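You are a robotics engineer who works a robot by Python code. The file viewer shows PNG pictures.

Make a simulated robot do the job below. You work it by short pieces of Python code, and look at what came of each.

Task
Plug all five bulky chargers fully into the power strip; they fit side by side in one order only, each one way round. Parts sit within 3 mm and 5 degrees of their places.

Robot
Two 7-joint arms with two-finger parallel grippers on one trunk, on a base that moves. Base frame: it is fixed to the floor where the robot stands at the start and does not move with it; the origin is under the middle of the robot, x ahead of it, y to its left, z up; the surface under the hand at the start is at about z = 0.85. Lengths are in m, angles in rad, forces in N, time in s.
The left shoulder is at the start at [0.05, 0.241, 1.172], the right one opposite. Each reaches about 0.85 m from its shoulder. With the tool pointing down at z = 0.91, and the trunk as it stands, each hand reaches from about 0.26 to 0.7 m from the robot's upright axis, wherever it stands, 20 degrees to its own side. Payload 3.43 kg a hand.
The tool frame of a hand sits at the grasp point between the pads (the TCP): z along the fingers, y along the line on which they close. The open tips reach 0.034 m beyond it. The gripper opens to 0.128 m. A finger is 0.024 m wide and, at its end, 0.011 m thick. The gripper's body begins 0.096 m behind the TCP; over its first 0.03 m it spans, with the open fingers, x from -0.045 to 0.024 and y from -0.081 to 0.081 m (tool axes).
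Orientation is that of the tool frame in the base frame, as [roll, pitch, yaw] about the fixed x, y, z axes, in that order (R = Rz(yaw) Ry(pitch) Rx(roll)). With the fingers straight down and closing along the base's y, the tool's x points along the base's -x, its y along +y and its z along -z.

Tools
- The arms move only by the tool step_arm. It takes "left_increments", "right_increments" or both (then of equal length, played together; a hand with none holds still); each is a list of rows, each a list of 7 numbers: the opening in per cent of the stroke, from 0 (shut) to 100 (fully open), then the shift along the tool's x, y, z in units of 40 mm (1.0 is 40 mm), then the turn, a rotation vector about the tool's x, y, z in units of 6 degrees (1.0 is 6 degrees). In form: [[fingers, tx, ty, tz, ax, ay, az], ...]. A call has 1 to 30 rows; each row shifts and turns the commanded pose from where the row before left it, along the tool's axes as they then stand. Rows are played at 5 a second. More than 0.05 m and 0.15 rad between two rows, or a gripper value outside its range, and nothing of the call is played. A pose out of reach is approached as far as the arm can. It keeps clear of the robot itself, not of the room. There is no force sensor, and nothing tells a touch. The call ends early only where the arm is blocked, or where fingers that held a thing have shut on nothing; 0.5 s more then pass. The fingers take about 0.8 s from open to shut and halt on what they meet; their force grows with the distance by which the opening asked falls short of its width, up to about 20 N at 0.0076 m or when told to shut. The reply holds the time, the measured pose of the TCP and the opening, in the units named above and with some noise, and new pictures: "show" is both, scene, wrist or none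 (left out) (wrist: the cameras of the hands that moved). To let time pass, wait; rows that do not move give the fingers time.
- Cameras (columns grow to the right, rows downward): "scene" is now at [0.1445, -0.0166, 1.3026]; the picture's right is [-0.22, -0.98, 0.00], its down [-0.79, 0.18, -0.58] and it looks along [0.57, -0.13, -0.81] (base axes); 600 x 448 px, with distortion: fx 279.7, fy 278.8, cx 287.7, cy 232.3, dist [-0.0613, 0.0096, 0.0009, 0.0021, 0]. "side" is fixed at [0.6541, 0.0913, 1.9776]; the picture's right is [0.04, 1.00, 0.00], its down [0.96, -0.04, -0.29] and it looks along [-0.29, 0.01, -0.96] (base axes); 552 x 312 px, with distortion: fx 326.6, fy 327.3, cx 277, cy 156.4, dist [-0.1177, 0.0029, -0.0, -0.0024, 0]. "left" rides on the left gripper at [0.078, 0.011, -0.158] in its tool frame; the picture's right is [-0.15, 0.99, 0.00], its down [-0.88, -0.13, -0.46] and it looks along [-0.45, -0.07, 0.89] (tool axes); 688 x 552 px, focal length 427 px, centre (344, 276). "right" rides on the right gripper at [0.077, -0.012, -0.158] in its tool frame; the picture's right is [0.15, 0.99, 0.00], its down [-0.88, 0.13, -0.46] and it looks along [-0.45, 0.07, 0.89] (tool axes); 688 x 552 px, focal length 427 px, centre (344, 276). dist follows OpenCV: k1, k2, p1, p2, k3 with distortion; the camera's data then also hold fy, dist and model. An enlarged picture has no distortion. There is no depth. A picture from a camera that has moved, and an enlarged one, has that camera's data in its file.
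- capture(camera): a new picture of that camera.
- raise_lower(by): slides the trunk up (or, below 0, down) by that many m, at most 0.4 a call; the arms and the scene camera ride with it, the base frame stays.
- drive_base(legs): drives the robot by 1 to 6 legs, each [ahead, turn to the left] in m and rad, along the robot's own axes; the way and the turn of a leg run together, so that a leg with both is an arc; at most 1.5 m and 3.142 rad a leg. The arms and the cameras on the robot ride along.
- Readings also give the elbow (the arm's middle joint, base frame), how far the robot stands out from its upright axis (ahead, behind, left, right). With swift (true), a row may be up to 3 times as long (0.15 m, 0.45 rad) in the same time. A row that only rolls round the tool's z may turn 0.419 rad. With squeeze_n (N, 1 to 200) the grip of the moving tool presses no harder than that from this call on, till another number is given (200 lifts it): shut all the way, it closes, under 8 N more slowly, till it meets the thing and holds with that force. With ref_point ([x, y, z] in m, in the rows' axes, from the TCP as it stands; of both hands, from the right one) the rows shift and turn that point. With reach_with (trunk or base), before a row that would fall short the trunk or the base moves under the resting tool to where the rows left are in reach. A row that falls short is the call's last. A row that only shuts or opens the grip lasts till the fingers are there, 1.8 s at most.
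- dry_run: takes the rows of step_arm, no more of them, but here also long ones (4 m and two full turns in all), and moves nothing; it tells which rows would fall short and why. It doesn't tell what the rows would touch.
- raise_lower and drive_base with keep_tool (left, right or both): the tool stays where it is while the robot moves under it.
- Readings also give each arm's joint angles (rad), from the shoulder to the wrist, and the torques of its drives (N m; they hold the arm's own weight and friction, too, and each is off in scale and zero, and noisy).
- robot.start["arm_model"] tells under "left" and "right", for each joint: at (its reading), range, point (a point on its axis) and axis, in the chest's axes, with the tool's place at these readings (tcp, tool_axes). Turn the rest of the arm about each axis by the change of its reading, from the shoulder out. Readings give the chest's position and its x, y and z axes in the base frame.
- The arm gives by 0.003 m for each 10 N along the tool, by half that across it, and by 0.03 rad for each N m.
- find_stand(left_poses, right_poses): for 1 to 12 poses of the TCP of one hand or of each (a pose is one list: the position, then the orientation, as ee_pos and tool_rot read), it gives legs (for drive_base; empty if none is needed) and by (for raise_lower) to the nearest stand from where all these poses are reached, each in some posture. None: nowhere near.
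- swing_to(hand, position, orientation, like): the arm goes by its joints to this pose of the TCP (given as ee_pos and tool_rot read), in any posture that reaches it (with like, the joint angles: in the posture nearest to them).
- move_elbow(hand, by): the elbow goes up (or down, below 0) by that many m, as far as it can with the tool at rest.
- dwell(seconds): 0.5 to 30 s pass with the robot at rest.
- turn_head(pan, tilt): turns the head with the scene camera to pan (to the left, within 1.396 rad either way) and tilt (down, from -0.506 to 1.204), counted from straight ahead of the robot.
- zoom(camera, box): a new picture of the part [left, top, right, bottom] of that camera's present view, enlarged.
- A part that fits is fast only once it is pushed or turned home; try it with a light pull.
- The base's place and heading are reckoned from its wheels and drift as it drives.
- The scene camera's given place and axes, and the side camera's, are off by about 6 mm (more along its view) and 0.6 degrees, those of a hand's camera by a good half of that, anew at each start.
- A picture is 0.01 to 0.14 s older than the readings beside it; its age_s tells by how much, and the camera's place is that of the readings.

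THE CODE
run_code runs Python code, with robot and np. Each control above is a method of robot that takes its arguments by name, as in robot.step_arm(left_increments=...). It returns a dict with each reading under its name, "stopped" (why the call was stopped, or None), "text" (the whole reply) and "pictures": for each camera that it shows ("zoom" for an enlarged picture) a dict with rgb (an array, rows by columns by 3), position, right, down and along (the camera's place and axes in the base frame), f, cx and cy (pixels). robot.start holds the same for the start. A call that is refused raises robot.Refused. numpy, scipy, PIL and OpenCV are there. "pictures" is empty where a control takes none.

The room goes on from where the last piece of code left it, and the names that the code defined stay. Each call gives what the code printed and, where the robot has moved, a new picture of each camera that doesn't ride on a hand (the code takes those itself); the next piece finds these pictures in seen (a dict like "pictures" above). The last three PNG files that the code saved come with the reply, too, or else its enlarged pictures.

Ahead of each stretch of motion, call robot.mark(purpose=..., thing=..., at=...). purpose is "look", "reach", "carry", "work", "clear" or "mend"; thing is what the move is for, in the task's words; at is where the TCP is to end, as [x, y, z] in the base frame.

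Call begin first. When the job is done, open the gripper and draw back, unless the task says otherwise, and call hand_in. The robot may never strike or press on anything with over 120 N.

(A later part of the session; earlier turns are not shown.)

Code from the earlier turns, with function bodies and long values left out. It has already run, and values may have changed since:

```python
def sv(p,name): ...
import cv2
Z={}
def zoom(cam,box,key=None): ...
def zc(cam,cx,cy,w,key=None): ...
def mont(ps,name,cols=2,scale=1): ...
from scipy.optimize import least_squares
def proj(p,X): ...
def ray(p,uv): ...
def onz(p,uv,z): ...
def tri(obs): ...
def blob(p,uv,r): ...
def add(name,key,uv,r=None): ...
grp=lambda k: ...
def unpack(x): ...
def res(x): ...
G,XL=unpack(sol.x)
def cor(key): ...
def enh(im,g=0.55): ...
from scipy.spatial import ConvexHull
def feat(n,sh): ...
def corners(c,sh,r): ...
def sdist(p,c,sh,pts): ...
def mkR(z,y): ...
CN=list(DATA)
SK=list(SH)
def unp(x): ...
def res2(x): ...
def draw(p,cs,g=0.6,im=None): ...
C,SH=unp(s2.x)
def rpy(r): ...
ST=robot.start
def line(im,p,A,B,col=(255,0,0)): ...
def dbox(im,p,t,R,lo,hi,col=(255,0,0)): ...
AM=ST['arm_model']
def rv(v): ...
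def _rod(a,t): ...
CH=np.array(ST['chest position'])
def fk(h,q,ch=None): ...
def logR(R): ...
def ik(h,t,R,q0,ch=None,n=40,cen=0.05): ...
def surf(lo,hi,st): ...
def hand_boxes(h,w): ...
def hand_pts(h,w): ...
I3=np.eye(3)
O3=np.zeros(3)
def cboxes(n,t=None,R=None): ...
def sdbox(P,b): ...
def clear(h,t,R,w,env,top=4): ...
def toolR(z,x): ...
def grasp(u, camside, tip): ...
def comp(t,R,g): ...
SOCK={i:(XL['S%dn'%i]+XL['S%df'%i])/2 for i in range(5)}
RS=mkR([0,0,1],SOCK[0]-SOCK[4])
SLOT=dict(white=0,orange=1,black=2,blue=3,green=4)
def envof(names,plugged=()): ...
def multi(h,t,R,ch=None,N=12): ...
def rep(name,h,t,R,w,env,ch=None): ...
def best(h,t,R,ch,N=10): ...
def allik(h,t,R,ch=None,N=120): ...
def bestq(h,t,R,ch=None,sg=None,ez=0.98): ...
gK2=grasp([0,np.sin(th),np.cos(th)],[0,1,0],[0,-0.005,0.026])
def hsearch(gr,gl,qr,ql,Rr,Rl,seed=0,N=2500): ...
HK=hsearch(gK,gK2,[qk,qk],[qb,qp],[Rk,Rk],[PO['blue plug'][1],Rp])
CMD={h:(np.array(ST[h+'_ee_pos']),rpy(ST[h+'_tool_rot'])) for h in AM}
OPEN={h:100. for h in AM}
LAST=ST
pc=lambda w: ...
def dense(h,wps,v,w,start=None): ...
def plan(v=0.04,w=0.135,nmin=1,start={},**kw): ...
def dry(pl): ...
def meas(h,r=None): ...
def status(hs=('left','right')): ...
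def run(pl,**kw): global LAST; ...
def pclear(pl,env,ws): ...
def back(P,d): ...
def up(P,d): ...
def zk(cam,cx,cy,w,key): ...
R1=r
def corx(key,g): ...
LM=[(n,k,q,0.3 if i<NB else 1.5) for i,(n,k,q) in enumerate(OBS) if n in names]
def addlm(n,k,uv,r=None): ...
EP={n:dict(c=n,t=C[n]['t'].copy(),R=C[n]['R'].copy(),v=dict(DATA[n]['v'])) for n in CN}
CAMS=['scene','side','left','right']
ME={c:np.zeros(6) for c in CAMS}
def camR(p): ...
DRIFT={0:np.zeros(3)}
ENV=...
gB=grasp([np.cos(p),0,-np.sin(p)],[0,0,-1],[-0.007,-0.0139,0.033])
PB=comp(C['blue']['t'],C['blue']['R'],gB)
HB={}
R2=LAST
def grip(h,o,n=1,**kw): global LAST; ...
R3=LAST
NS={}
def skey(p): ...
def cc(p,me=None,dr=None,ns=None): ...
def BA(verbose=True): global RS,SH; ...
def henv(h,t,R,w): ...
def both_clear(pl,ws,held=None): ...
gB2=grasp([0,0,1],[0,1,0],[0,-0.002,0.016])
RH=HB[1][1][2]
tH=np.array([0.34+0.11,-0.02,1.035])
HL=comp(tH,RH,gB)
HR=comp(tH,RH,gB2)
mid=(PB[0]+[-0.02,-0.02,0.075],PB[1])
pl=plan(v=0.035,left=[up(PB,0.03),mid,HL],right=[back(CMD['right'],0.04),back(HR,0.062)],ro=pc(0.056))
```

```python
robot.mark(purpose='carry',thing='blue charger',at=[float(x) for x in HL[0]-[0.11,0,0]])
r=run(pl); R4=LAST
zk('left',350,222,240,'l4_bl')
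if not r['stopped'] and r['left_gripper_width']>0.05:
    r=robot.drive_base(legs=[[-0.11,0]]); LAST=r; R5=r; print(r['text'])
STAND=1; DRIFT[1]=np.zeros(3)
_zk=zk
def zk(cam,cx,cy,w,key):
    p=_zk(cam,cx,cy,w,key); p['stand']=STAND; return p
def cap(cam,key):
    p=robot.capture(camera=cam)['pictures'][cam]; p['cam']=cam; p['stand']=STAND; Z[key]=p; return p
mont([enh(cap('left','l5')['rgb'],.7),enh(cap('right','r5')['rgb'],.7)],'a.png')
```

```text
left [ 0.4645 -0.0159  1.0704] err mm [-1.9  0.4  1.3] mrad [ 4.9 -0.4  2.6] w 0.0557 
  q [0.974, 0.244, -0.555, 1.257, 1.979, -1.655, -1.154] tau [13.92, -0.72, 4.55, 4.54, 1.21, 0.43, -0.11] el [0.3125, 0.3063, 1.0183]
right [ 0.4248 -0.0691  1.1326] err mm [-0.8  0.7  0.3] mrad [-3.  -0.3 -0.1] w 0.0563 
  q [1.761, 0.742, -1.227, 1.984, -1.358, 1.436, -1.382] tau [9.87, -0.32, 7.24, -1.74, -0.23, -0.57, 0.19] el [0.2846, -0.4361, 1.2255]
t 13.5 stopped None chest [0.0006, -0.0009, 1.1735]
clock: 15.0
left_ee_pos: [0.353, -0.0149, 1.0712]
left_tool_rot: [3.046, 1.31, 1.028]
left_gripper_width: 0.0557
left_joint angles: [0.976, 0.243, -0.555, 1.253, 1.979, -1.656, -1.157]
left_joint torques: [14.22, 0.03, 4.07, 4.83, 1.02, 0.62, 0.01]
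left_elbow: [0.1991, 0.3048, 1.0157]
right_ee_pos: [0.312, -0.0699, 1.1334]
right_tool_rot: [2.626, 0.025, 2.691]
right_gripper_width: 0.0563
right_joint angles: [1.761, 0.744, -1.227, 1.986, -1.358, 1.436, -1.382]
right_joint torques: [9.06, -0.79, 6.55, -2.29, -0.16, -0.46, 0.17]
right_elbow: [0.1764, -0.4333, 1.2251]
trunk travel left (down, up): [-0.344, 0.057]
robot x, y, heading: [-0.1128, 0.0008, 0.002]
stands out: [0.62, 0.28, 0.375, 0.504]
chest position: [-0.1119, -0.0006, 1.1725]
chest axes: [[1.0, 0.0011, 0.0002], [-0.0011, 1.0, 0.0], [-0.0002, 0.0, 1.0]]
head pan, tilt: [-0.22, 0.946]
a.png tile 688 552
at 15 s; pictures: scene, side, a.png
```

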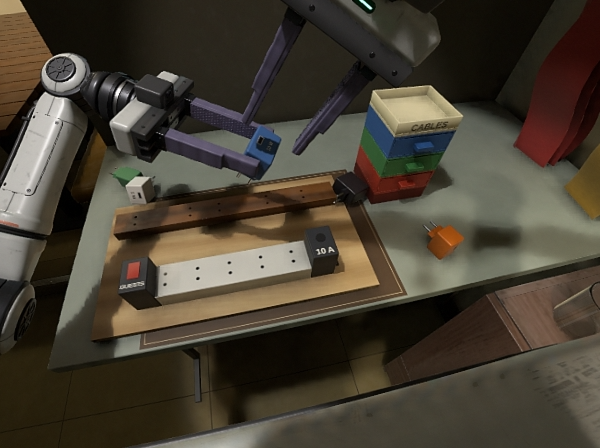

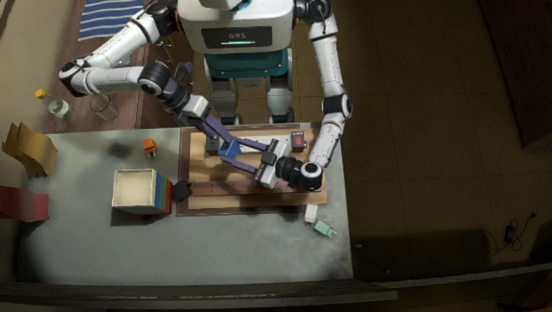

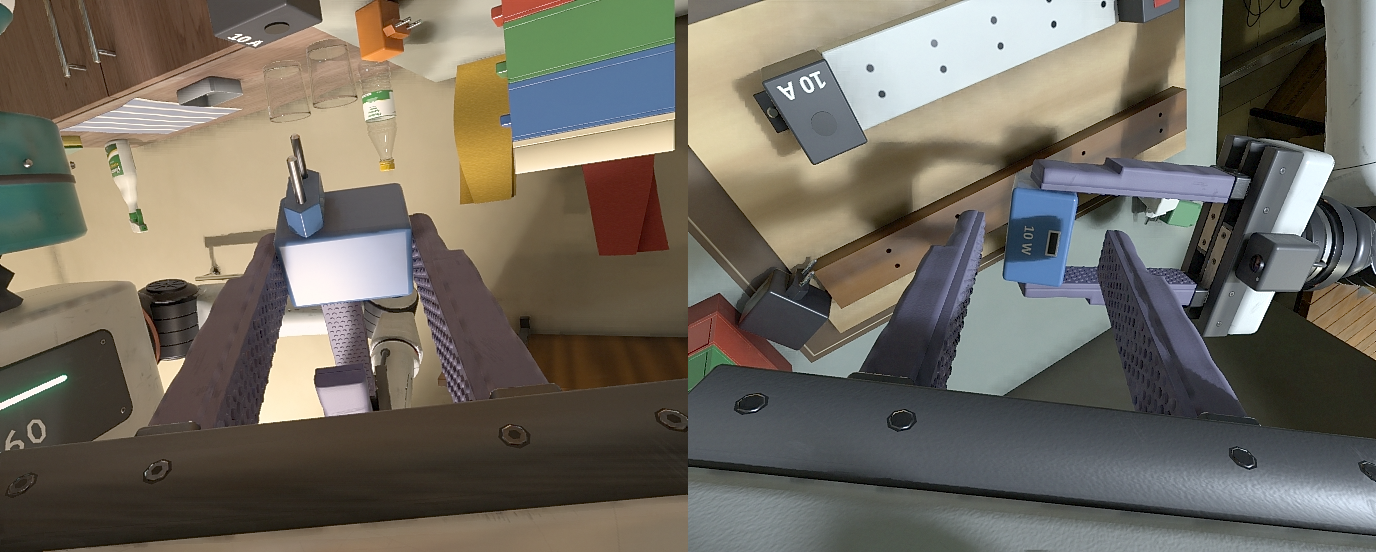

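```python
from scipy.ndimage import map_coordinates, gaussian_filter1d
Rz=rv([0,0,0.0011]); c0=np.array(R4['chest position']); c1=np.array(R5['chest position']); c1[2]=c0[2]
for h in AM: CMD[h]=(Rz@(CMD[h][0]-c0)+c1,Rz@CMD[h][1])
CH2=np.array(R5['chest position']); status()
INTR={'scene':(279.7,278.8,287.7,232.3,[-0.0613,0.0096,0.0009,0.0021,0]),'side':(326.6,327.3,277,156.4,[-0.1177,0.0029,0,-0.0024,0]),'left':(426.7,426.7,344,276,[0]*5),'right':(426.7,426.7,344,276,[0]*5)}
def look(cam,X,size,key):
    p=cc(cap(cam,'_'+cam)); Y=(np.array(X)-p['position'])@camR(p); fx,fy,cx,cy,ds=INTR[cam]
    uv=cv2.projectPoints(Y[None],np.zeros(3),np.zeros(3),np.array([[fx,0,cx],[0,fy,cy],[0,0,1]]),np.array(ds,float))[0].ravel()
    return zk(cam,uv[0],uv[1],max(size*fx/Y[2],60),key)
def findholes(key,ns,search=30):
    p=cc(key); g=cv2.cvtColor(p['rgb'],cv2.COLOR_RGB2GRAY).astype(np.float32); g=np.log(g+15); out=[]
    for n in ns:
        uv=proj(p,XL[n])[0]-0.5; r=(0.0032 if n[0]=='S' else 0.0029)*p['f']/((XL[n]-p['position'])@p['along'])
        if not(2*r<uv[0]<g.shape[1]-2*r and 2*r<uv[1]<g.shape[0]-2*r): continue
        d=cv2.GaussianBlur(g,(0,0),r*1.0)-cv2.GaussianBlur(g,(0,0),r*0.45); ys,xs=np.mgrid[:g.shape[0],:g.shape[1]]
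        d[np.hypot(xs-uv[0],ys-uv[1])>search]=-9; y,x=np.unravel_index(d.argmax(),d.shape); q=blob(p,(x,y),r*1.1)
        if np.isfinite(q).all(): out.append((n,q,q-0.5-uv,d.max()))
    return out
def holes(cam,ns,size,key,search=30):
    ns=[n+s for n in ns for s in 'nf']; look(cam,np.mean([XL[n] for n in ns],0),size,key); im=Z[key]['rgb'].copy()
    LM[:]=[o for o in LM if o[1]!=key]; F=findholes(key,ns,search)
    for n,q,e,s in F:
        LM.append((n,key,q,0.4)); cv2.drawMarker(im,(int(q[0]),int(q[1])),(255,0,0),cv2.MARKER_CROSS,8)
    print(key,[(n,np.round(e,1).tolist()) for n,q,e,s in F]); return im
def rayhit(o,X,b,eps=0.0006):
    t,R,lo,hi=b; ol=(o-t)@R; D=(X-o)@R; L=np.linalg.norm(D,axis=1); D=D/L[:,None]+1e-12
    t1=(np.array(lo)-ol)/D; t2=(np.array(hi)-ol)/D; tn=np.minimum(t1,t2).max(1); tf=np.maximum(t1,t2).min(1)
    return (tn<tf)&(tn>0.02)&(tn<L-eps)
def grow(b,g): return b[0],b[1],np.array(b[2])-g,np.array(b[3])+g
def edge_samples(p,n,t,R,occ):
    c=C[n]; o=R.T@(p['position']-t); K=corners(c,SH,SH['r']); hv=ConvexHull(proj(p,K@R.T+t)).vertices; S=[]
    def seg(A,B,r,away,kind,st=0.002):
        e=B-A; L=np.linalg.norm(e); e=e/L
        for s in np.arange(0.001,L-0.0005,st):
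            X=A+e*s; v=X-o; nn=np.cross(e,v); 
            if np.linalg.norm(nn)<0.25*np.linalg.norm(v): continue
            nn/=np.linalg.norm(nn)
            if np.ndim(away): nn*=np.sign(nn@(X-away))
            else: nn*=away
            S.append(np.r_[X+r*nn,e,kind])
    for i,j in zip(hv,np.roll(hv,-1)): seg(K[i],K[j],SH['r'],K.mean(0),0)
    for s in(1,-1):
        for a in(1,-1): seg(np.array([s*.0095,0,-.0175]),np.array([s*.0095,0,-.001]),0.002,a,1)
    S=np.array(S); W=S[:,:3]@R.T+t; ok=np.ones(len(S),bool); own=cboxes(n,t,R)
    for b in(own[n],own[n+'_neck']): ok&=~(rayhit(p['position'],W,grow(b,0.0003))&(S[:,6]==1))
    for s in(1,-1): ok&=~(rayhit(p['position'],W,(t,R,[s*.0095-.0025,-.0025,-.019],[s*.0095+.0025,.0025,0]),0.006))
    for b in(own[n+'_neck'],): ok&=~(rayhit(p['position'],W,grow(b,0.0005))&(S[:,6]==0))
    for b in occ.values(): ok&=~rayhit(p['position'],W,grow(b,0.0015),-0.002)
    uv=proj(p,W); H,Wd=p['rgb'].shape[:2]; ok&=(uv>8).all(1)&(uv<[Wd-8,H-8]).all(1)
    return S[ok]
def hand_occ():
    e={}
    for h in AM: e.update(henv(h,*toW(meas(h)),LAST[h+'_gripper_width']))
    return e
def toW(P):
    d=DRIFT[STAND]; Rz=rv([0,0,d[2]]); return Rz@P[0]+[d[0],d[1],0],Rz@P[1]
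def toB(P):
    d=DRIFT[STAND]; Rz=rv([0,0,d[2]]); return Rz.T@(P[0]-[d[0],d[1],0]),Rz.T@P[1]
def track(n,t,R,keys,occ={},rng=(0.003,0.002,0.001,0.0006,0.0004),camsig=1.0,prior=(0.005,0.05),name='a.png',cams=None):
    t0,R0=t.copy(),R.copy(); P0=cams or [cc(k) for k in keys]; nk=len(keys); x=np.zeros(6+2*nk)
    IM=[np.sqrt(cv2.GaussianBlur(p['rgb'],(0,0),0.7).astype(float)+4) for p in P0]
    def state(x):
        return t0+x[:3],rv(x[3:6])@R0,[dict(p,cx=p['cx']+x[6+2*i]*p['f'],cy=p['cy']+x[7+2*i]*p['f']) for i,p in enumerate(P0)]
    for rg in rng:
        t,R,PP=state(x); M=[]
        for p,im in zip(PP,IM):
            S=edge_samples(p,n,t,R,occ)
            if len(S)==0: M.append(None); continue
            W=S[:,:3]@R.T+t; uv=proj(p,W); tg=proj(p,W+1e-4*S[:,3:6]@R.T)-uv; tg/=np.linalg.norm(tg,axis=1)[:,None]; nr=np.c_[-tg[:,1],tg[:,0]]
            sc=p['f']/np.linalg.norm(t-p['position']); k=max(rg*sc,2.0); ss=np.arange(-k-2,k+2.01,0.25); pr=0
            for a in(-3,-1.5,0,1.5,3):
                Q=uv[:,None]+nr[:,None]*ss[None,:,None]+tg[:,None]*a-0.5
                pr=pr+np.stack([map_coordinates(im[...,ch],[Q[...,1],Q[...,0]],order=1,mode='nearest') for ch in range(3)],-1)/5
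            d=gaussian_filter1d(pr,2,axis=1,order=1)*4; dm=d.mean(-1,keepdims=True); g=np.sqrt(dm[...,0]**2+6*((d-dm)**2).mean(-1))
            pk=np.zeros_like(g,bool); pk[:,1:-1]=(g[:,1:-1]>=g[:,2:])&(g[:,1:-1]>=g[:,:-2])
            sco=pk*np.minimum(g,0.6)**0.7*np.exp(-0.5*(ss/k)**2)*(np.abs(ss)<=k); i=sco.argmax(1); ok=(g[np.arange(len(i)),i]>0.09)&(sco.max(1)>0)
            M.append((S[ok,:3],(uv+nr*ss[i][:,None])[ok],nr[ok],max(1.0,k/4)))
        def rs(x):
            t,R,PP=state(x); r=[]
            for p,m in zip(PP,M):
                if m is None: continue
                e=((proj(p,m[0]@R.T+t)-m[1])*m[2]).sum(1)/m[3]; r.append(0.5*np.sign(e)*np.sqrt(np.log1p(e**2)))
            return np.concatenate(r+[x[:3]/prior[0],x[3:6]/prior[1],x[6:]/(0.002*camsig)])
        x=least_squares(rs,x,x_scale=1e-3,max_nfev=30).x
    t,R,PP=state(x); ims=[]; info=[]
    for p,m in zip(PP,M):
        im=enh(p['rgb'],0.6).copy()
        if m is not None:
            e=((proj(p,m[0]@R.T+t)-m[1])*m[2]).sum(1); info.append((len(e),int((np.abs(e)<1.5).sum())))
            for q,ee in zip(proj(p,m[0]@R.T+t)-0.5,e): cv2.circle(im,(int(q[0]*16),int(q[1]*16)),20,(0,255,0) if abs(ee)<1.5 else (255,0,0),-1,cv2.LINE_AA,4)
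        for f in('tip+','tip-','nv+','nv-'):
            q=proj(p,R@feat(f,SH)+t)[0]; cv2.drawMarker(im,(int(q[0]),int(q[1])),(255,0,255),cv2.MARKER_CROSS,7)
        ims.append(im)
    if name: mont(ims,name)
    print(n,'shift mm',np.round(R0.T@(t-t0)*1000,1),'rot deg',np.round(np.degrees(logR(R0.T@R)),2),'cam mrad',np.round(x[6:]*1000,1),info)
    global TRK; TRK=PP
    return t,R
def inv(P,g): Rc=P[1]@g[1].T; return P[0]-Rc@g[0],Rc
def rel(Pc,P): return Pc[1].T@(P[0]-Pc[0]),Pc[1].T@P[1]
def ccen(n,t,R): return t+R@[0,(C[n]['b']-C[n]['a'])/2,0.02]
ims=[holes('scene',['S0','S1'],0.12,'s5_a'),holes('scene',['S2','S3','S4'],0.16,'s5_b'),holes('scene',['R0','R1'],0.18,'s5_c'),holes('scene',['R3','R4'],0.16,'s5_d'),
 holes('right',['S3','S4'],0.12,'r5_a'),holes('right',['S1','S2'],0.12,'r5_b'),holes('right',['R4'],0.12,'r5_c'),holes('right',['R0'],0.12,'r5_d')]
mont(ims,'b.png',cols=4,scale=0.5)
tb,Rb=inv(CMD['left'],gB)
for cam,k in[('left','l5_bl'),('right','r5_bl'),('scene','s5_bl'),('side','d_bl5')]: look(cam,ccen('blue',tb,Rb),0.115 if cam!='side' else .17,k)
BA(False)
tb,Rb=track('blue',*toW((tb,Rb)),['l5_bl','r5_bl','s5_bl','d_bl5'],hand_occ(),rng=(.004,.003,.002,.001,.0006,.0004))
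```

```text
left [ 0.353  -0.0149  1.0712] err mm [-0.9  0.6  2.1] mrad [ 2.4 -2.5 -0.9] w 0.0557 
  q [0.976, 0.243, -0.555, 1.253, 1.979, -1.656, -1.157] tau [14.22, 0.03, 4.07, 4.83, 1.02, 0.62, 0.01] el [0.1991, 0.3048, 1.0157]
right [ 0.312  -0.0699  1.1334] err mm [-1.2 -0.9  1.1] mrad [-3.  -0.3 -1.2] w 0.0563 
  q [1.761, 0.744, -1.227, 1.986, -1.358, 1.436, -1.382] tau [9.06, -0.79, 6.55, -2.29, -0.16, -0.46, 0.17] el [0.1764, -0.4333, 1.2251]
t 15.0 stopped None chest [-0.1119, -0.0006, 1.1725]
s5_a [('S0n', [0.3, 7.8]), ('S0f', [0.2, 7.4]), ('S1n', [1.0, 7.1]), ('S1f', [0.9, 6.8])]
s5_b [('S2n', [1.2, 5.5]), ('S2f', [1.1, 5.2]), ('S3n', [1.4, 5.1]), ('S3f', [1.3, 4.9]), ('S4n', [1.4, 4.9]), ('S4f', [1.3, 4.5])]
s5_c [('R0n', [-0.6, 4.7]), ('R0f', [-0.7, 4.6]), ('R1n', [-0.0, 4.1]), ('R1f', [-0.2, 4.0])]
s5_d [('R3n', [1.0, 4.5]), ('R3f', [0.9, 4.2]), ('R4n', [1.1, 4.1]), ('R4f', [0.9, 4.0])]
r5_a [('S3n', [-19.8, -6.8]), ('S3f', [-18.9, -6.4]), ('S4n', [-21.1, -6.4]), ('S4f', [-20.1, -5.9])]
r5_b [('S1f', [-17.5, -7.8]), ('S2n', [-19.8, -7.9]), ('S2f', [-18.9, -7.4])]
r5_c [('R4n', [-19.4, -5.3]), ('R4f', [-18.9, -5.3])]
r5_d [('R0n', [-16.6, -8.7]), ('R0f', [-16.2, -8.3])]
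b.png tile 344 276
scene [-5.3 -1.2 -0.6  3.4 -6.5 -5.9] +- [0.8 1.  0.9 1.3 1.1 1.3]
side [ 1.1  1.3 -2.1  5.6 -2.4  0. ] +- [1.8 2.3 1.3 2.1 1.5 1.2]
left [-2.4 -0.9  4.3  1.9 -1.4 -3.8] +- [0.9 1.  0.9 1.9 1.8 1.6]
right [-2.4 -1.6 -1.5 -2.1 -7.5 -0.4] +- [0.7 0.9 0.9 1.5 1.2 1.3]
drift 1 [ 1.3856  0.9913 -0.8138]
[11.7  3.1 19.1 17.7 12.   6.8] worst [(2.0, 'blue:s1_bl'), (1.7, 'blue:d_bl1'), (1.5, 'white:d_wg'), (1.4, 'black:r1_bk'), (1.2, 'green:l2_gr'), (1.2, 'blue0:s_bl')]
S0 [0.2715 0.1409 0.9016] S4 [ 0.2711 -0.0686  0.9016]
a.png tile 688 552
blue shift mm [0.5 0.6 0.9] rot deg [0.38 0.43 0.36] cam mrad [-0.9 -1.5  0.9  1.4 -1.5 -1.3  0.4  1.3] [(51, 40), (62, 61), (59, 56), (59, 47)]
at 15 s; pictures: b.png, a.png
```

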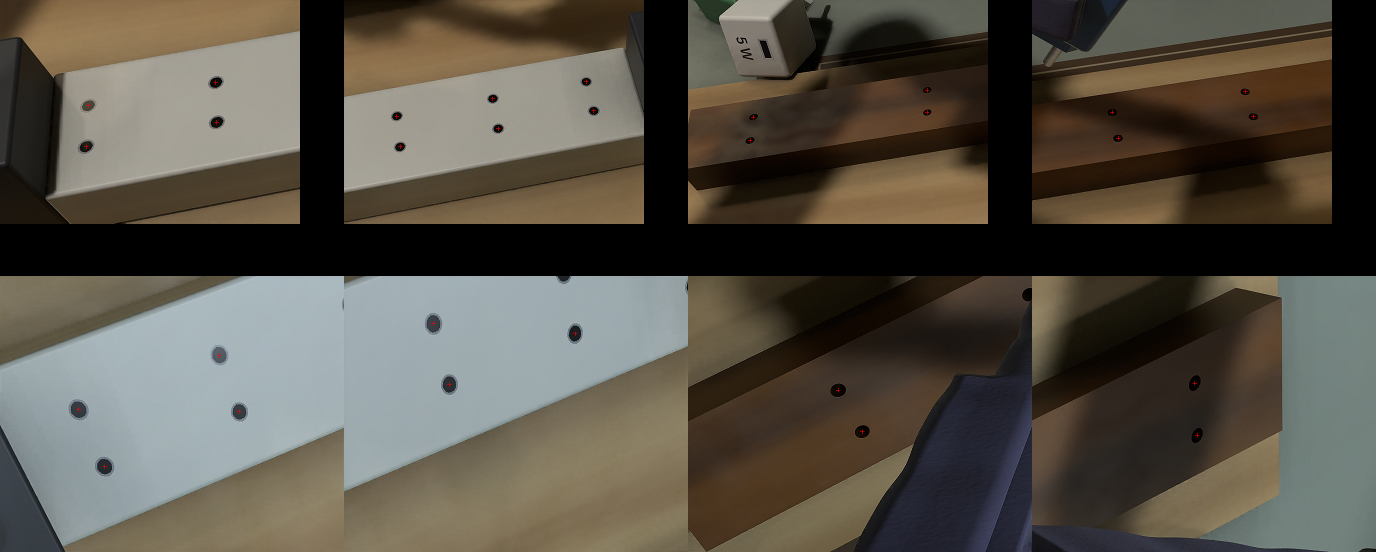

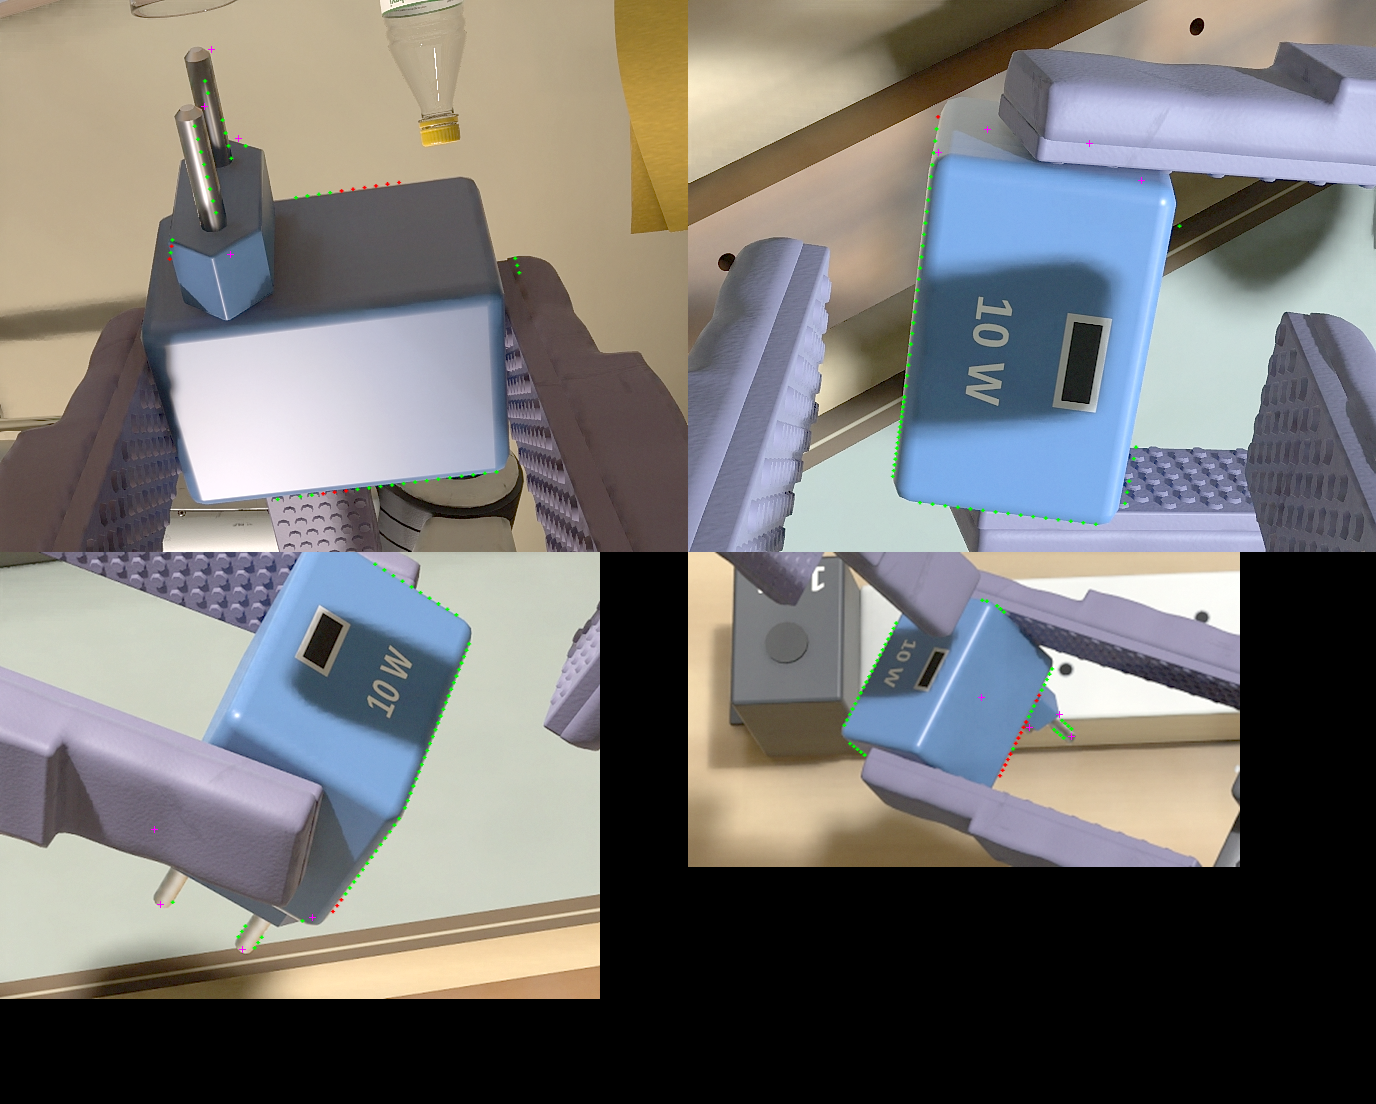

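```python
EP['blueH']=dict(c='blue',t=tb,R=Rb,v={'l5_bl':({'tip+':(188,107),'tip-':(197,50),'nv+':(215,258),'nf+':(170,245),'ng+':(263,230),'ng-':(263,149)},[(300,197),(440,179),(482,205),(499,270),(250,500),(470,474),(152,270)]),
's5_bl':({'tip+':(161,353),'tip-':(242,398)},[(400,26),(450,58),(462,115),(412,245),(380,292),(335,357),(275,38),(222,140)]),
'r5_bl':({},[(243,170),(226,310),(209,460),(240,503),(400,524),(438,480),(482,240)])})
BA(False); tb,Rb=EP['blueH']['t'],EP['blueH']['R']
print('in left',rel(toB((tb,Rb)),CMD['left'])[0]-gB[0])
HR=toB(comp(tb,Rb,gB2)); print(CMD['right'][1].T@(HR[0]-CMD['right'][0]),logR(HR[1]@CMD['right'][1].T))
pl=plan(v=0.025,right=[HR]); both_clear(pl,dict(left=.056,right=.056),('left','blue',gB)); r=dry(pl)
```

```text
scene [-5.4 -0.1 -1.2  3.5 -7.  -6. ] +- [0.7 0.9 0.8 1.3 1.  1.2]
side [ 1.4  0.7 -1.9  5.9 -2.3 -0.5] +- [1.7 2.3 1.3 2.  1.5 1.2]
left [-1.4 -1.4  3.5  2.  -0.8 -4.1] +- [0.6 0.9 0.7 1.8 1.7 1.6]
right [-2.3 -2.6 -2.  -2.3 -7.6 -0.8] +- [0.7 0.7 0.7 1.5 1.2 1.3]
drift 1 [ 1.6455  0.8592 -0.5566]
[11.7  3.1 19.2 17.8 12.1  6.9] worst [(2.0, 'blue:s1_bl'), (1.7, 'blue:d_bl1'), (1.6, 'white:d_wg'), (1.6, 'blueH:r5_bl'), (1.6, 'black:r1_bk'), (1.2, 'orange:s_or')]
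S0 [0.2704 0.1414 0.9014] S4 [ 0.2702 -0.0681  0.9015]
in left [-0.0008 -0.0013 -0.0001]
[0.0012 0.001  0.0617] [-0.0084  0.0015  0.0038]
hands [(2.7, 'fin-', 'r_tip+', 4), (2.9, 'fin-', 'r_tip+', 3), (3.8, 'fin-', 'r_tip+', 2), (8.6, 'tip-', 'blue', 4)]
5 rows: every row is in reach
at 15 s; pictures: scene, side
```

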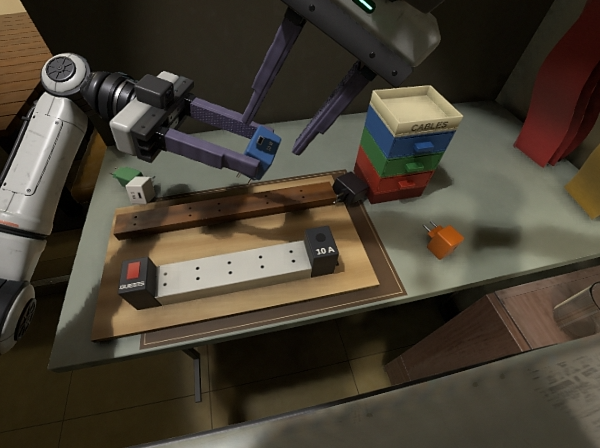

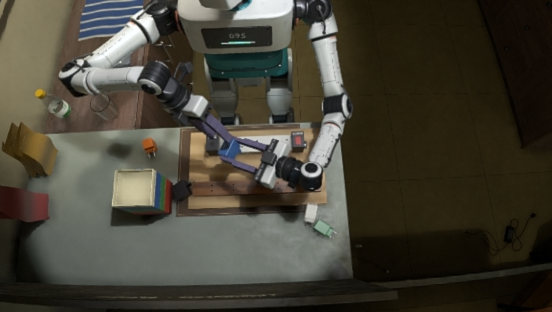

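```python
gB2=grasp([0,0,1],[0,1,0],[0,-0.0045,0.014])
HR=toB(comp(tb,Rb,gB2)); pl=plan(v=0.02,right=[HR]); both_clear(pl,dict(left=.056,right=.056),('left','blue',gB))
robot.mark(purpose='reach',thing='blue charger, from the left hand',at=[float(x) for x in HR[0]])
r=run(pl)
mont([enh(look(cam,ccen('blue',tb,Rb),0.13,k)['rgb'],.7) for cam,k in[('left','l6_bl'),('right','r6_bl'),('scene','s6_bl')]],'a.png')
```

```text
hands [(4.9, 'fin-', 'r_tip+', 2), (5.1, 'fin-', 'r_tip+', 3), (5.2, 'fin-', 'r_tip+', 4), (8.6, 'tip-', 'blue', 4)]
right [ 0.3297 -0.0408  1.0764] err mm [ 0.2  0.2 -1.1] mrad [-7.2  2.  -4.3] w 0.0563 
  q [1.667, 0.67, -1.309, 1.981, -1.503, 1.346, -1.354] tau [9.38, 0.04, 7.29, -1.04, -0.26, -0.58, 0.16] el [0.191, -0.4204, 1.2025]
t 16.4 stopped None chest [-0.1122, -0.0005, 1.1725]
a.png tile 688 552
at 16 s; pictures: scene, side, a.png
```

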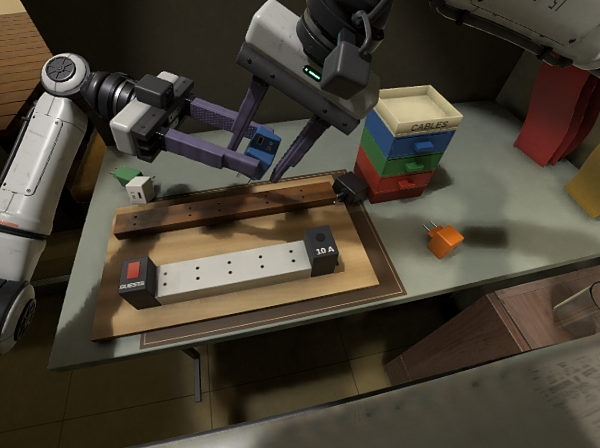

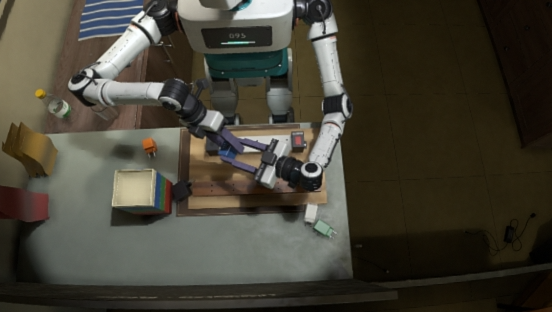

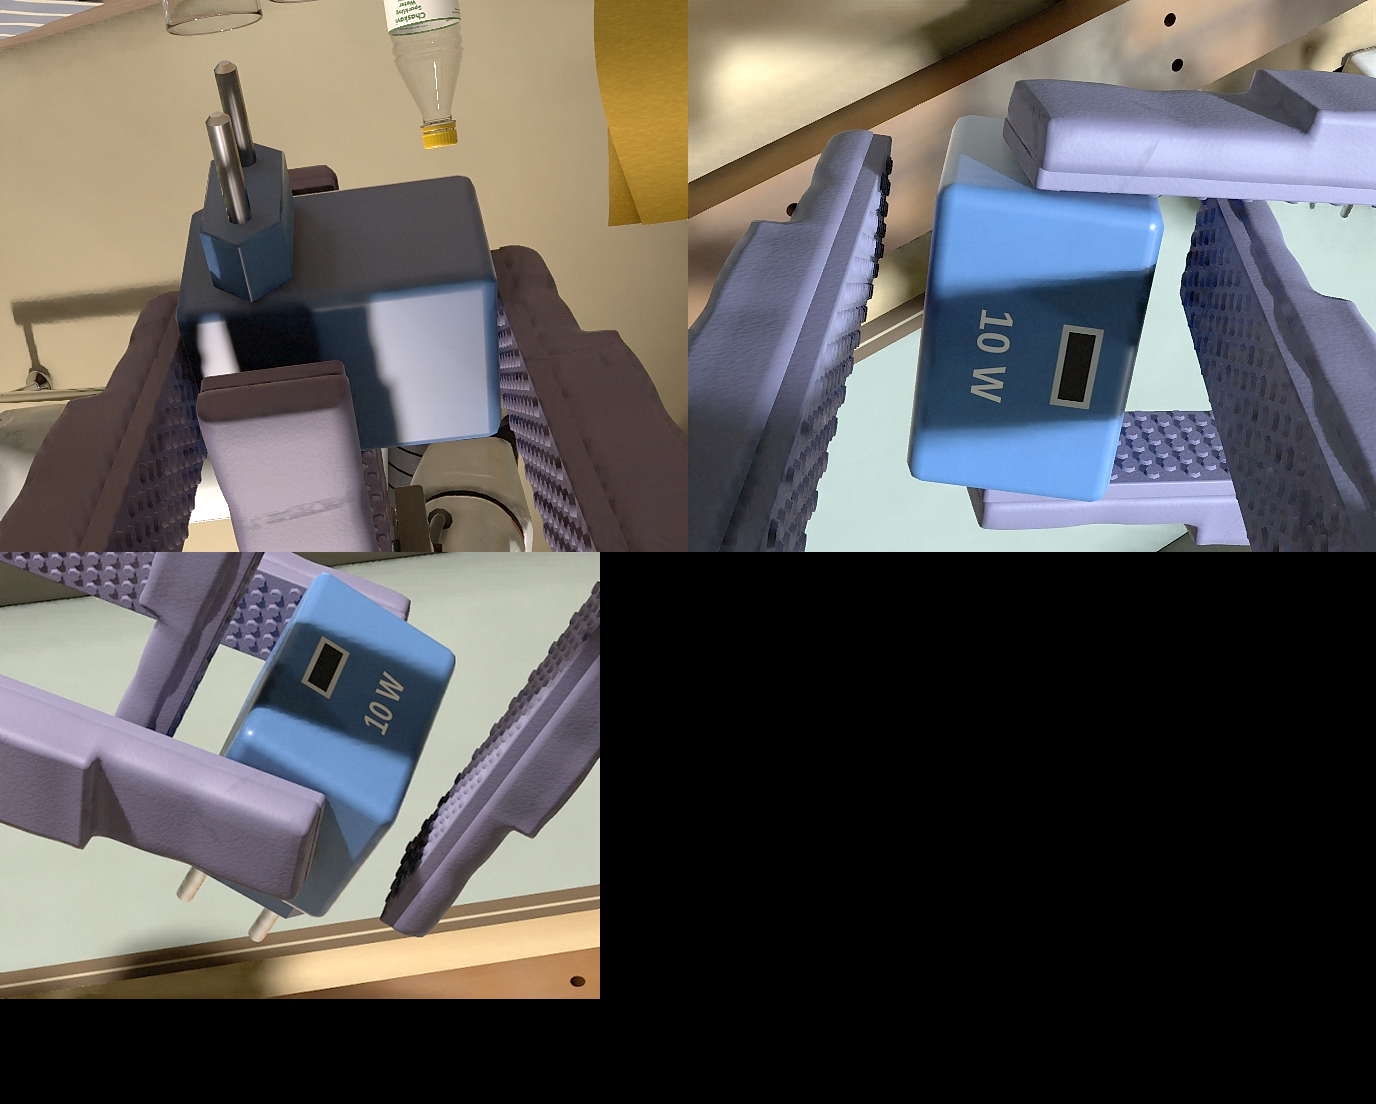

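```python
r=grip('right',0)
if 0.033<r['right_gripper_width']<0.039:
    robot.mark(purpose='clear',thing='blue charger (left hand lets go)',at=[float(x) for x in back(CMD['left'],0.06)[0]])
    r=grip('left',pc(0.074))
R7=LAST
for cam,k in[('left','l7_bl'),('right','r7_bl'),('scene','s7_bl')]: look(cam,ccen('blue',tb,Rb),0.12,k)
_hb=hand_boxes
def hand_occ():
    e={}
    for h in AM:
        for k,b in henv(h,*toW(meas(h)),LAST[h+'_gripper_width']+0.001).items():
            if 'tip' in k: b=(b[0],b[1],b[2],[b[3][0],b[3][1],0.03])
            e[k]=b
    return e
tb,Rb=track('blue',tb,Rb,['l7_bl','r7_bl','s7_bl'],hand_occ(),rng=(.0015,.001,.0006,.0004))
print(rel(toB((tb,Rb)),meas('right')),gB2)
```

```text
right [ 0.3295 -0.0411  1.076 ] err mm [-0.  -0.1 -1.5] mrad [-0.9 -3.3 -2.1] w 0.0358 
  q [1.663, 0.675, -1.307, 1.988, -1.506, 1.34, -1.356] tau [10.23, -0.38, 7.21, -1.3, -0.28, -0.67, 0.12] el [0.1901, -0.4197, 1.2011]
t 17.4 stopped None chest [-0.1122, -0.0006, 1.1725]
left [ 0.3529 -0.0146  1.071 ] err mm [-1.   0.9  1.9] mrad [-1.  -0.4 -0.9] w 0.0739 
  q [0.974, 0.241, -0.553, 1.25, 1.983, -1.658, -1.159] tau [14.34, -0.08, 3.9, 4.76, 0.86, 0.47, 0.04] el [0.1991, 0.3048, 1.0157]
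t 18.2 stopped None chest [-0.1122, -0.0005, 1.1725]
a.png tile 688 552
blue shift mm [-0.1  0.5 -1.2] rot deg [-0.07  0.07  0.24] cam mrad [-0.9  0.3  0.4 -0.4 -1.4 -2. ] [(117, 116), (69, 57), (60, 54)]
(array([-0.0025, -0.0037,  0.0473]), array([[ 0.0063,  1.    , -0.0023],
       [ 1.    , -0.0063, -0.0015],
       [-0.0015, -0.0023, -1.    ]])) (array([ 0.    , -0.0045,  0.048 ]), array([[ 0.,  1., -0.],
       [ 1.,  0., -0.],
       [ 0.,  0., -1.]]))
at 18 s; pictures: scene, side, a.png
```

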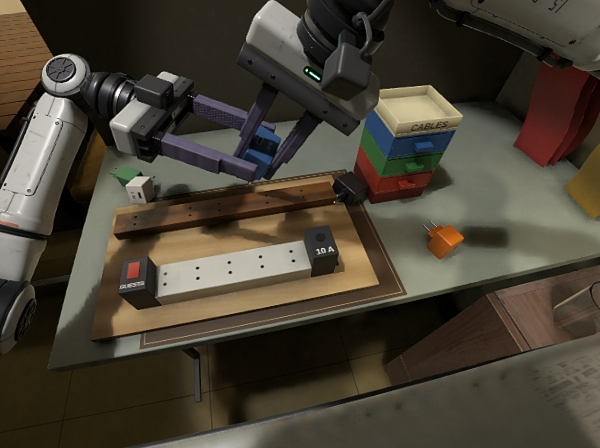

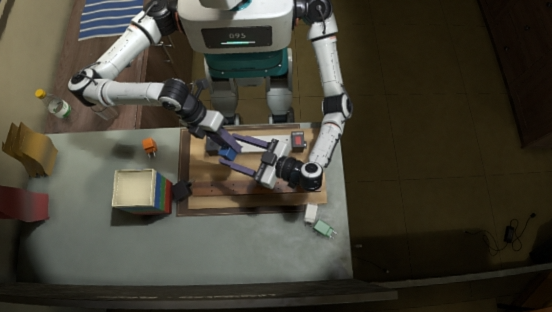

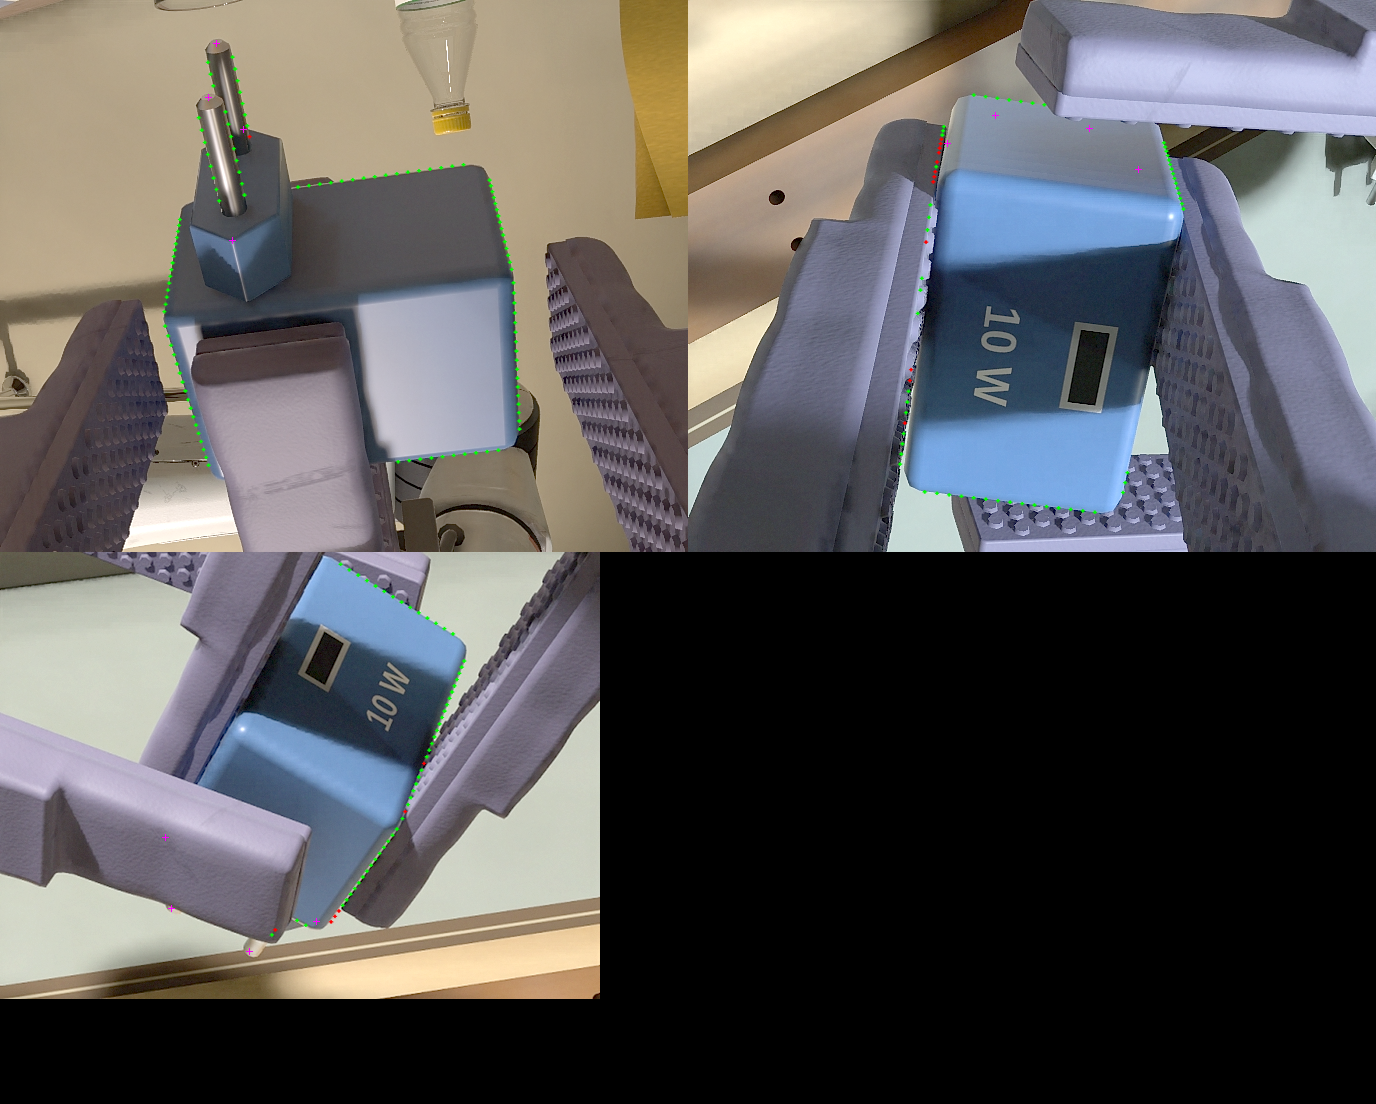

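```python
def merge(*items):
    # items: (plan, delay rows)
    out={}
    n=max(len(p['rows'])+d for pl,d in items for p in pl.values())
    for pl,d in items:
        for h,p in pl.items():
            k=n-d-len(p['rows'])
            out[h]=dict(rows=[[float(OPEN[h]),0,0,0,0,0,0]]*d+p['rows']+[[float(p['o']),0,0,0,0,0,0]]*k,T=np.array([CMD[h][0]]*d+list(p['T'])+[p['T'][-1]]*k),R=np.array([CMD[h][1]]*d+list(p['R'])+[p['R'][-1]]*k),o=p['o'])
    return out
def slerp(A,B,f): return rv(f*logR(B@A.T))@A
CT={'left':(np.array([.0783,.0127,-.160]),rv([-.350,-.406,1.682])),'right':(np.array([.0768,-.0108,-.1594]),rv([-.3894,-.3365,1.396]))}
def vcam(h,P): return dict(position=P[0]+P[1]@CT[h][0],Rm=P[1]@CT[h][1],f=426.7,cx=344,cy=276)
HKL=comp(HK[0][1],HK[0][2],gK2)
WL=(np.array([0.37,0.10,1.075]),slerp(CMD['left'][1],HKL[1],0.55))
vc=vcam('left',WL); print(WL,vc['position'],proj(vc,np.array([SOCK[i] for i in range(5)])))
def plugpose(n,g,hgt): return toB(comp(SOCK[SLOT[n]]+[0,0,0.019+hgt],RS,g))
gB2=(np.array([-0.001,-0.004,0.0475]),gB2[1])
PP3=plugpose('blue',gB2,0.006)
pl=merge((plan(v=0.03,left=[back(CMD['left'],0.06),WL],lo=pc(0.074)),0),(plan(v=0.025,w=0.11,right=[up(PP3,0.03),PP3]),3))
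both_clear(pl,dict(left=.074,right=.036),('right','blue',gB2)); pclear(pl,envof(['white','green','black','orange']),dict(left=.074,right=.036)); r=dry(pl)
```

```text
(array([0.37 , 0.1  , 1.075]), array([[ 0.6703,  0.637 , -0.3806],
       [ 0.2581, -0.681 , -0.6853],
       [-0.6957,  0.3612, -0.6209]])) [0.4915 0.2212 1.1245] [[ 80.415  126.1937]
 [164.7689 131.1321]
 [231.1409 134.9516]
 [284.8046 138.073 ]
 [329.0753 140.6835]]
hands [(5.8, 'tip-', 'blue', 1), (7.0, 'tip-', 'blue', 0), (11.6, 'tip-', 'r_tip+', 1), (13.4, 'tip-', 'r_tip+', 0)]
left [(100.0, 'cam', 'white', 2), (100.1, 'cam', 'white', 1), (100.2, 'cam', 'white', 0)]
right [(37.7, 'tip+', 'strip', 17), (47.1, 'tip+', 'strip', 16), (66.0, 'tip+', 'strip', 15)]
18 rows: every row is in reach
at 18 s; pictures: scene, side
```

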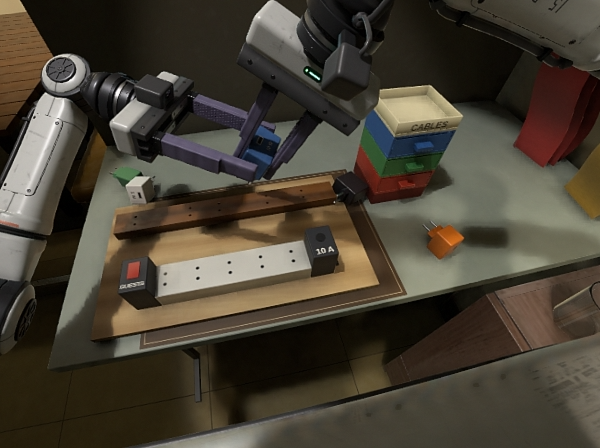

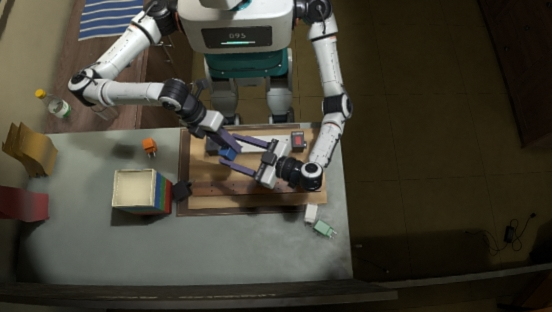

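```python
robot.mark(purpose='carry',thing='blue charger',at=[float(x) for x in PP3[0]])
r=run(pl)
cnt=[7]
def visible(cam,n,occ):
    p=cc('_'+cam); X=XL[n]+np.array([[0,0,0],[.004,0,0],[-.004,0,0],[0,.004,0],[0,-.004,0]])
    return not any(rayhit(p['position'],X,grow(b,0.002),0.003).any() for b in occ.values())
def relocal(cam,occ,groups=(['S0','S1'],['S2','S3'],['S4'],['R0'],['R1','R2'],['R3','R4']),search=35,keep=True):
    # refine this picture state's pose on the holes it sees
    p0=cc(cap(cam,'_'+cam)); ob=[]; H,W=p0['rgb'].shape[:2]
    for gi,gp in enumerate(groups):
        ns=[n+s for n in gp for s in 'nf']; ns=[n for n in ns if visible(cam,n,occ) and (XL[n]-p0['position'])@p0['along']>0.05]
        ns=[n for n in ns if (proj(p0,XL[n])[0]>12).all() and (proj(p0,XL[n])[0]<[W-12,H-12]).all()]
        if not ns: continue
        key='%s%d_h%d'%(cam[:2],cnt[0],gi); look(cam,np.mean([XL[n] for n in ns],0),0.13,key)
        ob+=[(n,key,q) for n,q,e,s in findholes(key,ns,search) if s>0.08]
    if len(ob)<2: print(cam,'no holes'); return
    def f(x,ob): return np.concatenate([(proj(cc(k,ns=x),XL[n])[0]-q)/0.4 for n,k,q in ob]+[x/np.array([.0008]*3+[.002]*3)])
    x=least_squares(f,np.zeros(6),args=(ob,),x_scale=1e-3,loss='soft_l1').x; e=np.linalg.norm(f(x,ob)[:-6].reshape(-1,2),axis=1)*0.4
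    good=[o for o,ee in zip(ob,e) if ee<1.5]
    x=least_squares(f,x,args=(good,),x_scale=1e-3).x; NS[skey(Z['_'+cam])]=x
    if keep and len(good)>=4: LM.extend([(n,k,q,0.5) for n,k,q in good])
    print(cam,'reloc',np.round(x*1000,1),len(good),'of',len(ob),[o[0] for o in good],'rms',round(float(np.sqrt(np.mean(f(x,good)[:-6]**2)))*0.4,2))
def report(n,t,R):
    S=SOCK[SLOT[n]]
    print('tips mm',np.round(RS.T@(R@feat('tip+',SH)+t-XL['S%df'%SLOT[n]])*1000,2),np.round(RS.T@(R@feat('tip-',SH)+t-XL['S%dn'%SLOT[n]])*1000,2),'root',np.round(RS.T@(t-S)*1000,2),'tilt deg',np.round(np.degrees(logR(R@RS.T)),2))
PLUGGED=[]; LOOSE=['white','green','black','orange']
def observe(n,t,R,cams=('scene','left','right'),rng=(.002,.0015,.001,.0006,.0004),size=0.11,reloc=True):
    cnt[0]+=1; occ=hand_occ(); occ.update({k:v for k,v in envof([m for m in LOOSE if m!=n],[m for m in PLUGGED if m!=n]).items() if k not in('table','board','rail','strip')})
    o2=dict(occ); o2.update(cboxes(n,t,R)); keys=[]
    for cam in cams:
        if reloc: relocal(cam,o2)
        k='%s%d_%s'%(cam[:2],cnt[0],n); look(cam,t+R@[0,-0.005,0.012],size*(1.6 if cam=='side' else 1),k); keys.append(k)
    occ['strip']=(O3,I3,[.24,-.1,.86],[.3,.16,SOCK[2][2]-0.0015])
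    global OCC,KEYS; OCC=occ; KEYS=keys
    t,R=track(n,t,R,keys,occ,rng=rng,camsig=0.15 if reloc else 1)
    if reloc: report(n,t,R)
    return t,R
tb,Rb=observe('blue',*toW(inv(CMD['right'],gB2)))
```

```text
left [0.37   0.0995 1.0771] err mm [ 0.  -0.5  2.1] mrad [ 7.1 -2.   0.8] w 0.0739 
  q [1.286, 0.503, -0.836, 1.21, 2.028, -1.841, -1.703] tau [14.07, 0.64, 5.16, 2.56, 0.78, 0.24, -0.06] el [0.2068, 0.3776, 1.1071]
right [ 0.2661 -0.0211  0.9737] err mm [-1.5 -0.7 -0.2] mrad [-7.   2.6 -3.1] w 0.0358 
  q [1.71, 0.319, -1.599, 1.854, -1.438, 1.553, -0.037] tau [10.61, 0.93, 7.42, -0.96, -0.17, -0.03, 0.11] el [0.236, -0.3188, 1.2128]
t 22.2 stopped None chest [-0.1121, -0.0005, 1.1725]
scene reloc [ 0.3 -0.1 -0.   0.1  0.2  0.1] 15 of 15 ['S0n', 'S0f', 'S1n', 'S1f', 'S2n', 'S2f', 'S4n', 'R0n', 'R0f', 'R1n', 'R1f', 'R2n', 'R2f', 'R4n', 'R4f'] rms 0.17
left reloc [ 1.1 -1.   0.4  0.8  1.   1.1] 6 of 6 ['S0f', 'S1n', 'S1f', 'S2n', 'S2f', 'S4f'] rms 0.12
right reloc [-1.5  1.   1.9  1.  -1.8  0. ] 8 of 8 ['S2n', 'S2f', 'R2n', 'R2f', 'R3n', 'R3f', 'R4n', 'R4f'] rms 0.13
a.png tile 688 552
blue shift mm [-2.2 -3.1 -0.6] rot deg [-1.44  0.91  0.03] cam mrad [ 0.1 -0.2 -0.2  0.   0.   0. ] [(44, 36), (66, 58), (25, 24)]
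tips mm [-2.48 -3.53  5.13] [-2.53 -3.54  5.45] root [-2.21 -3.05 24.45] tilt deg [-1.44  0.91  0.03]
at 22 s; pictures: scene, side, a.png
```

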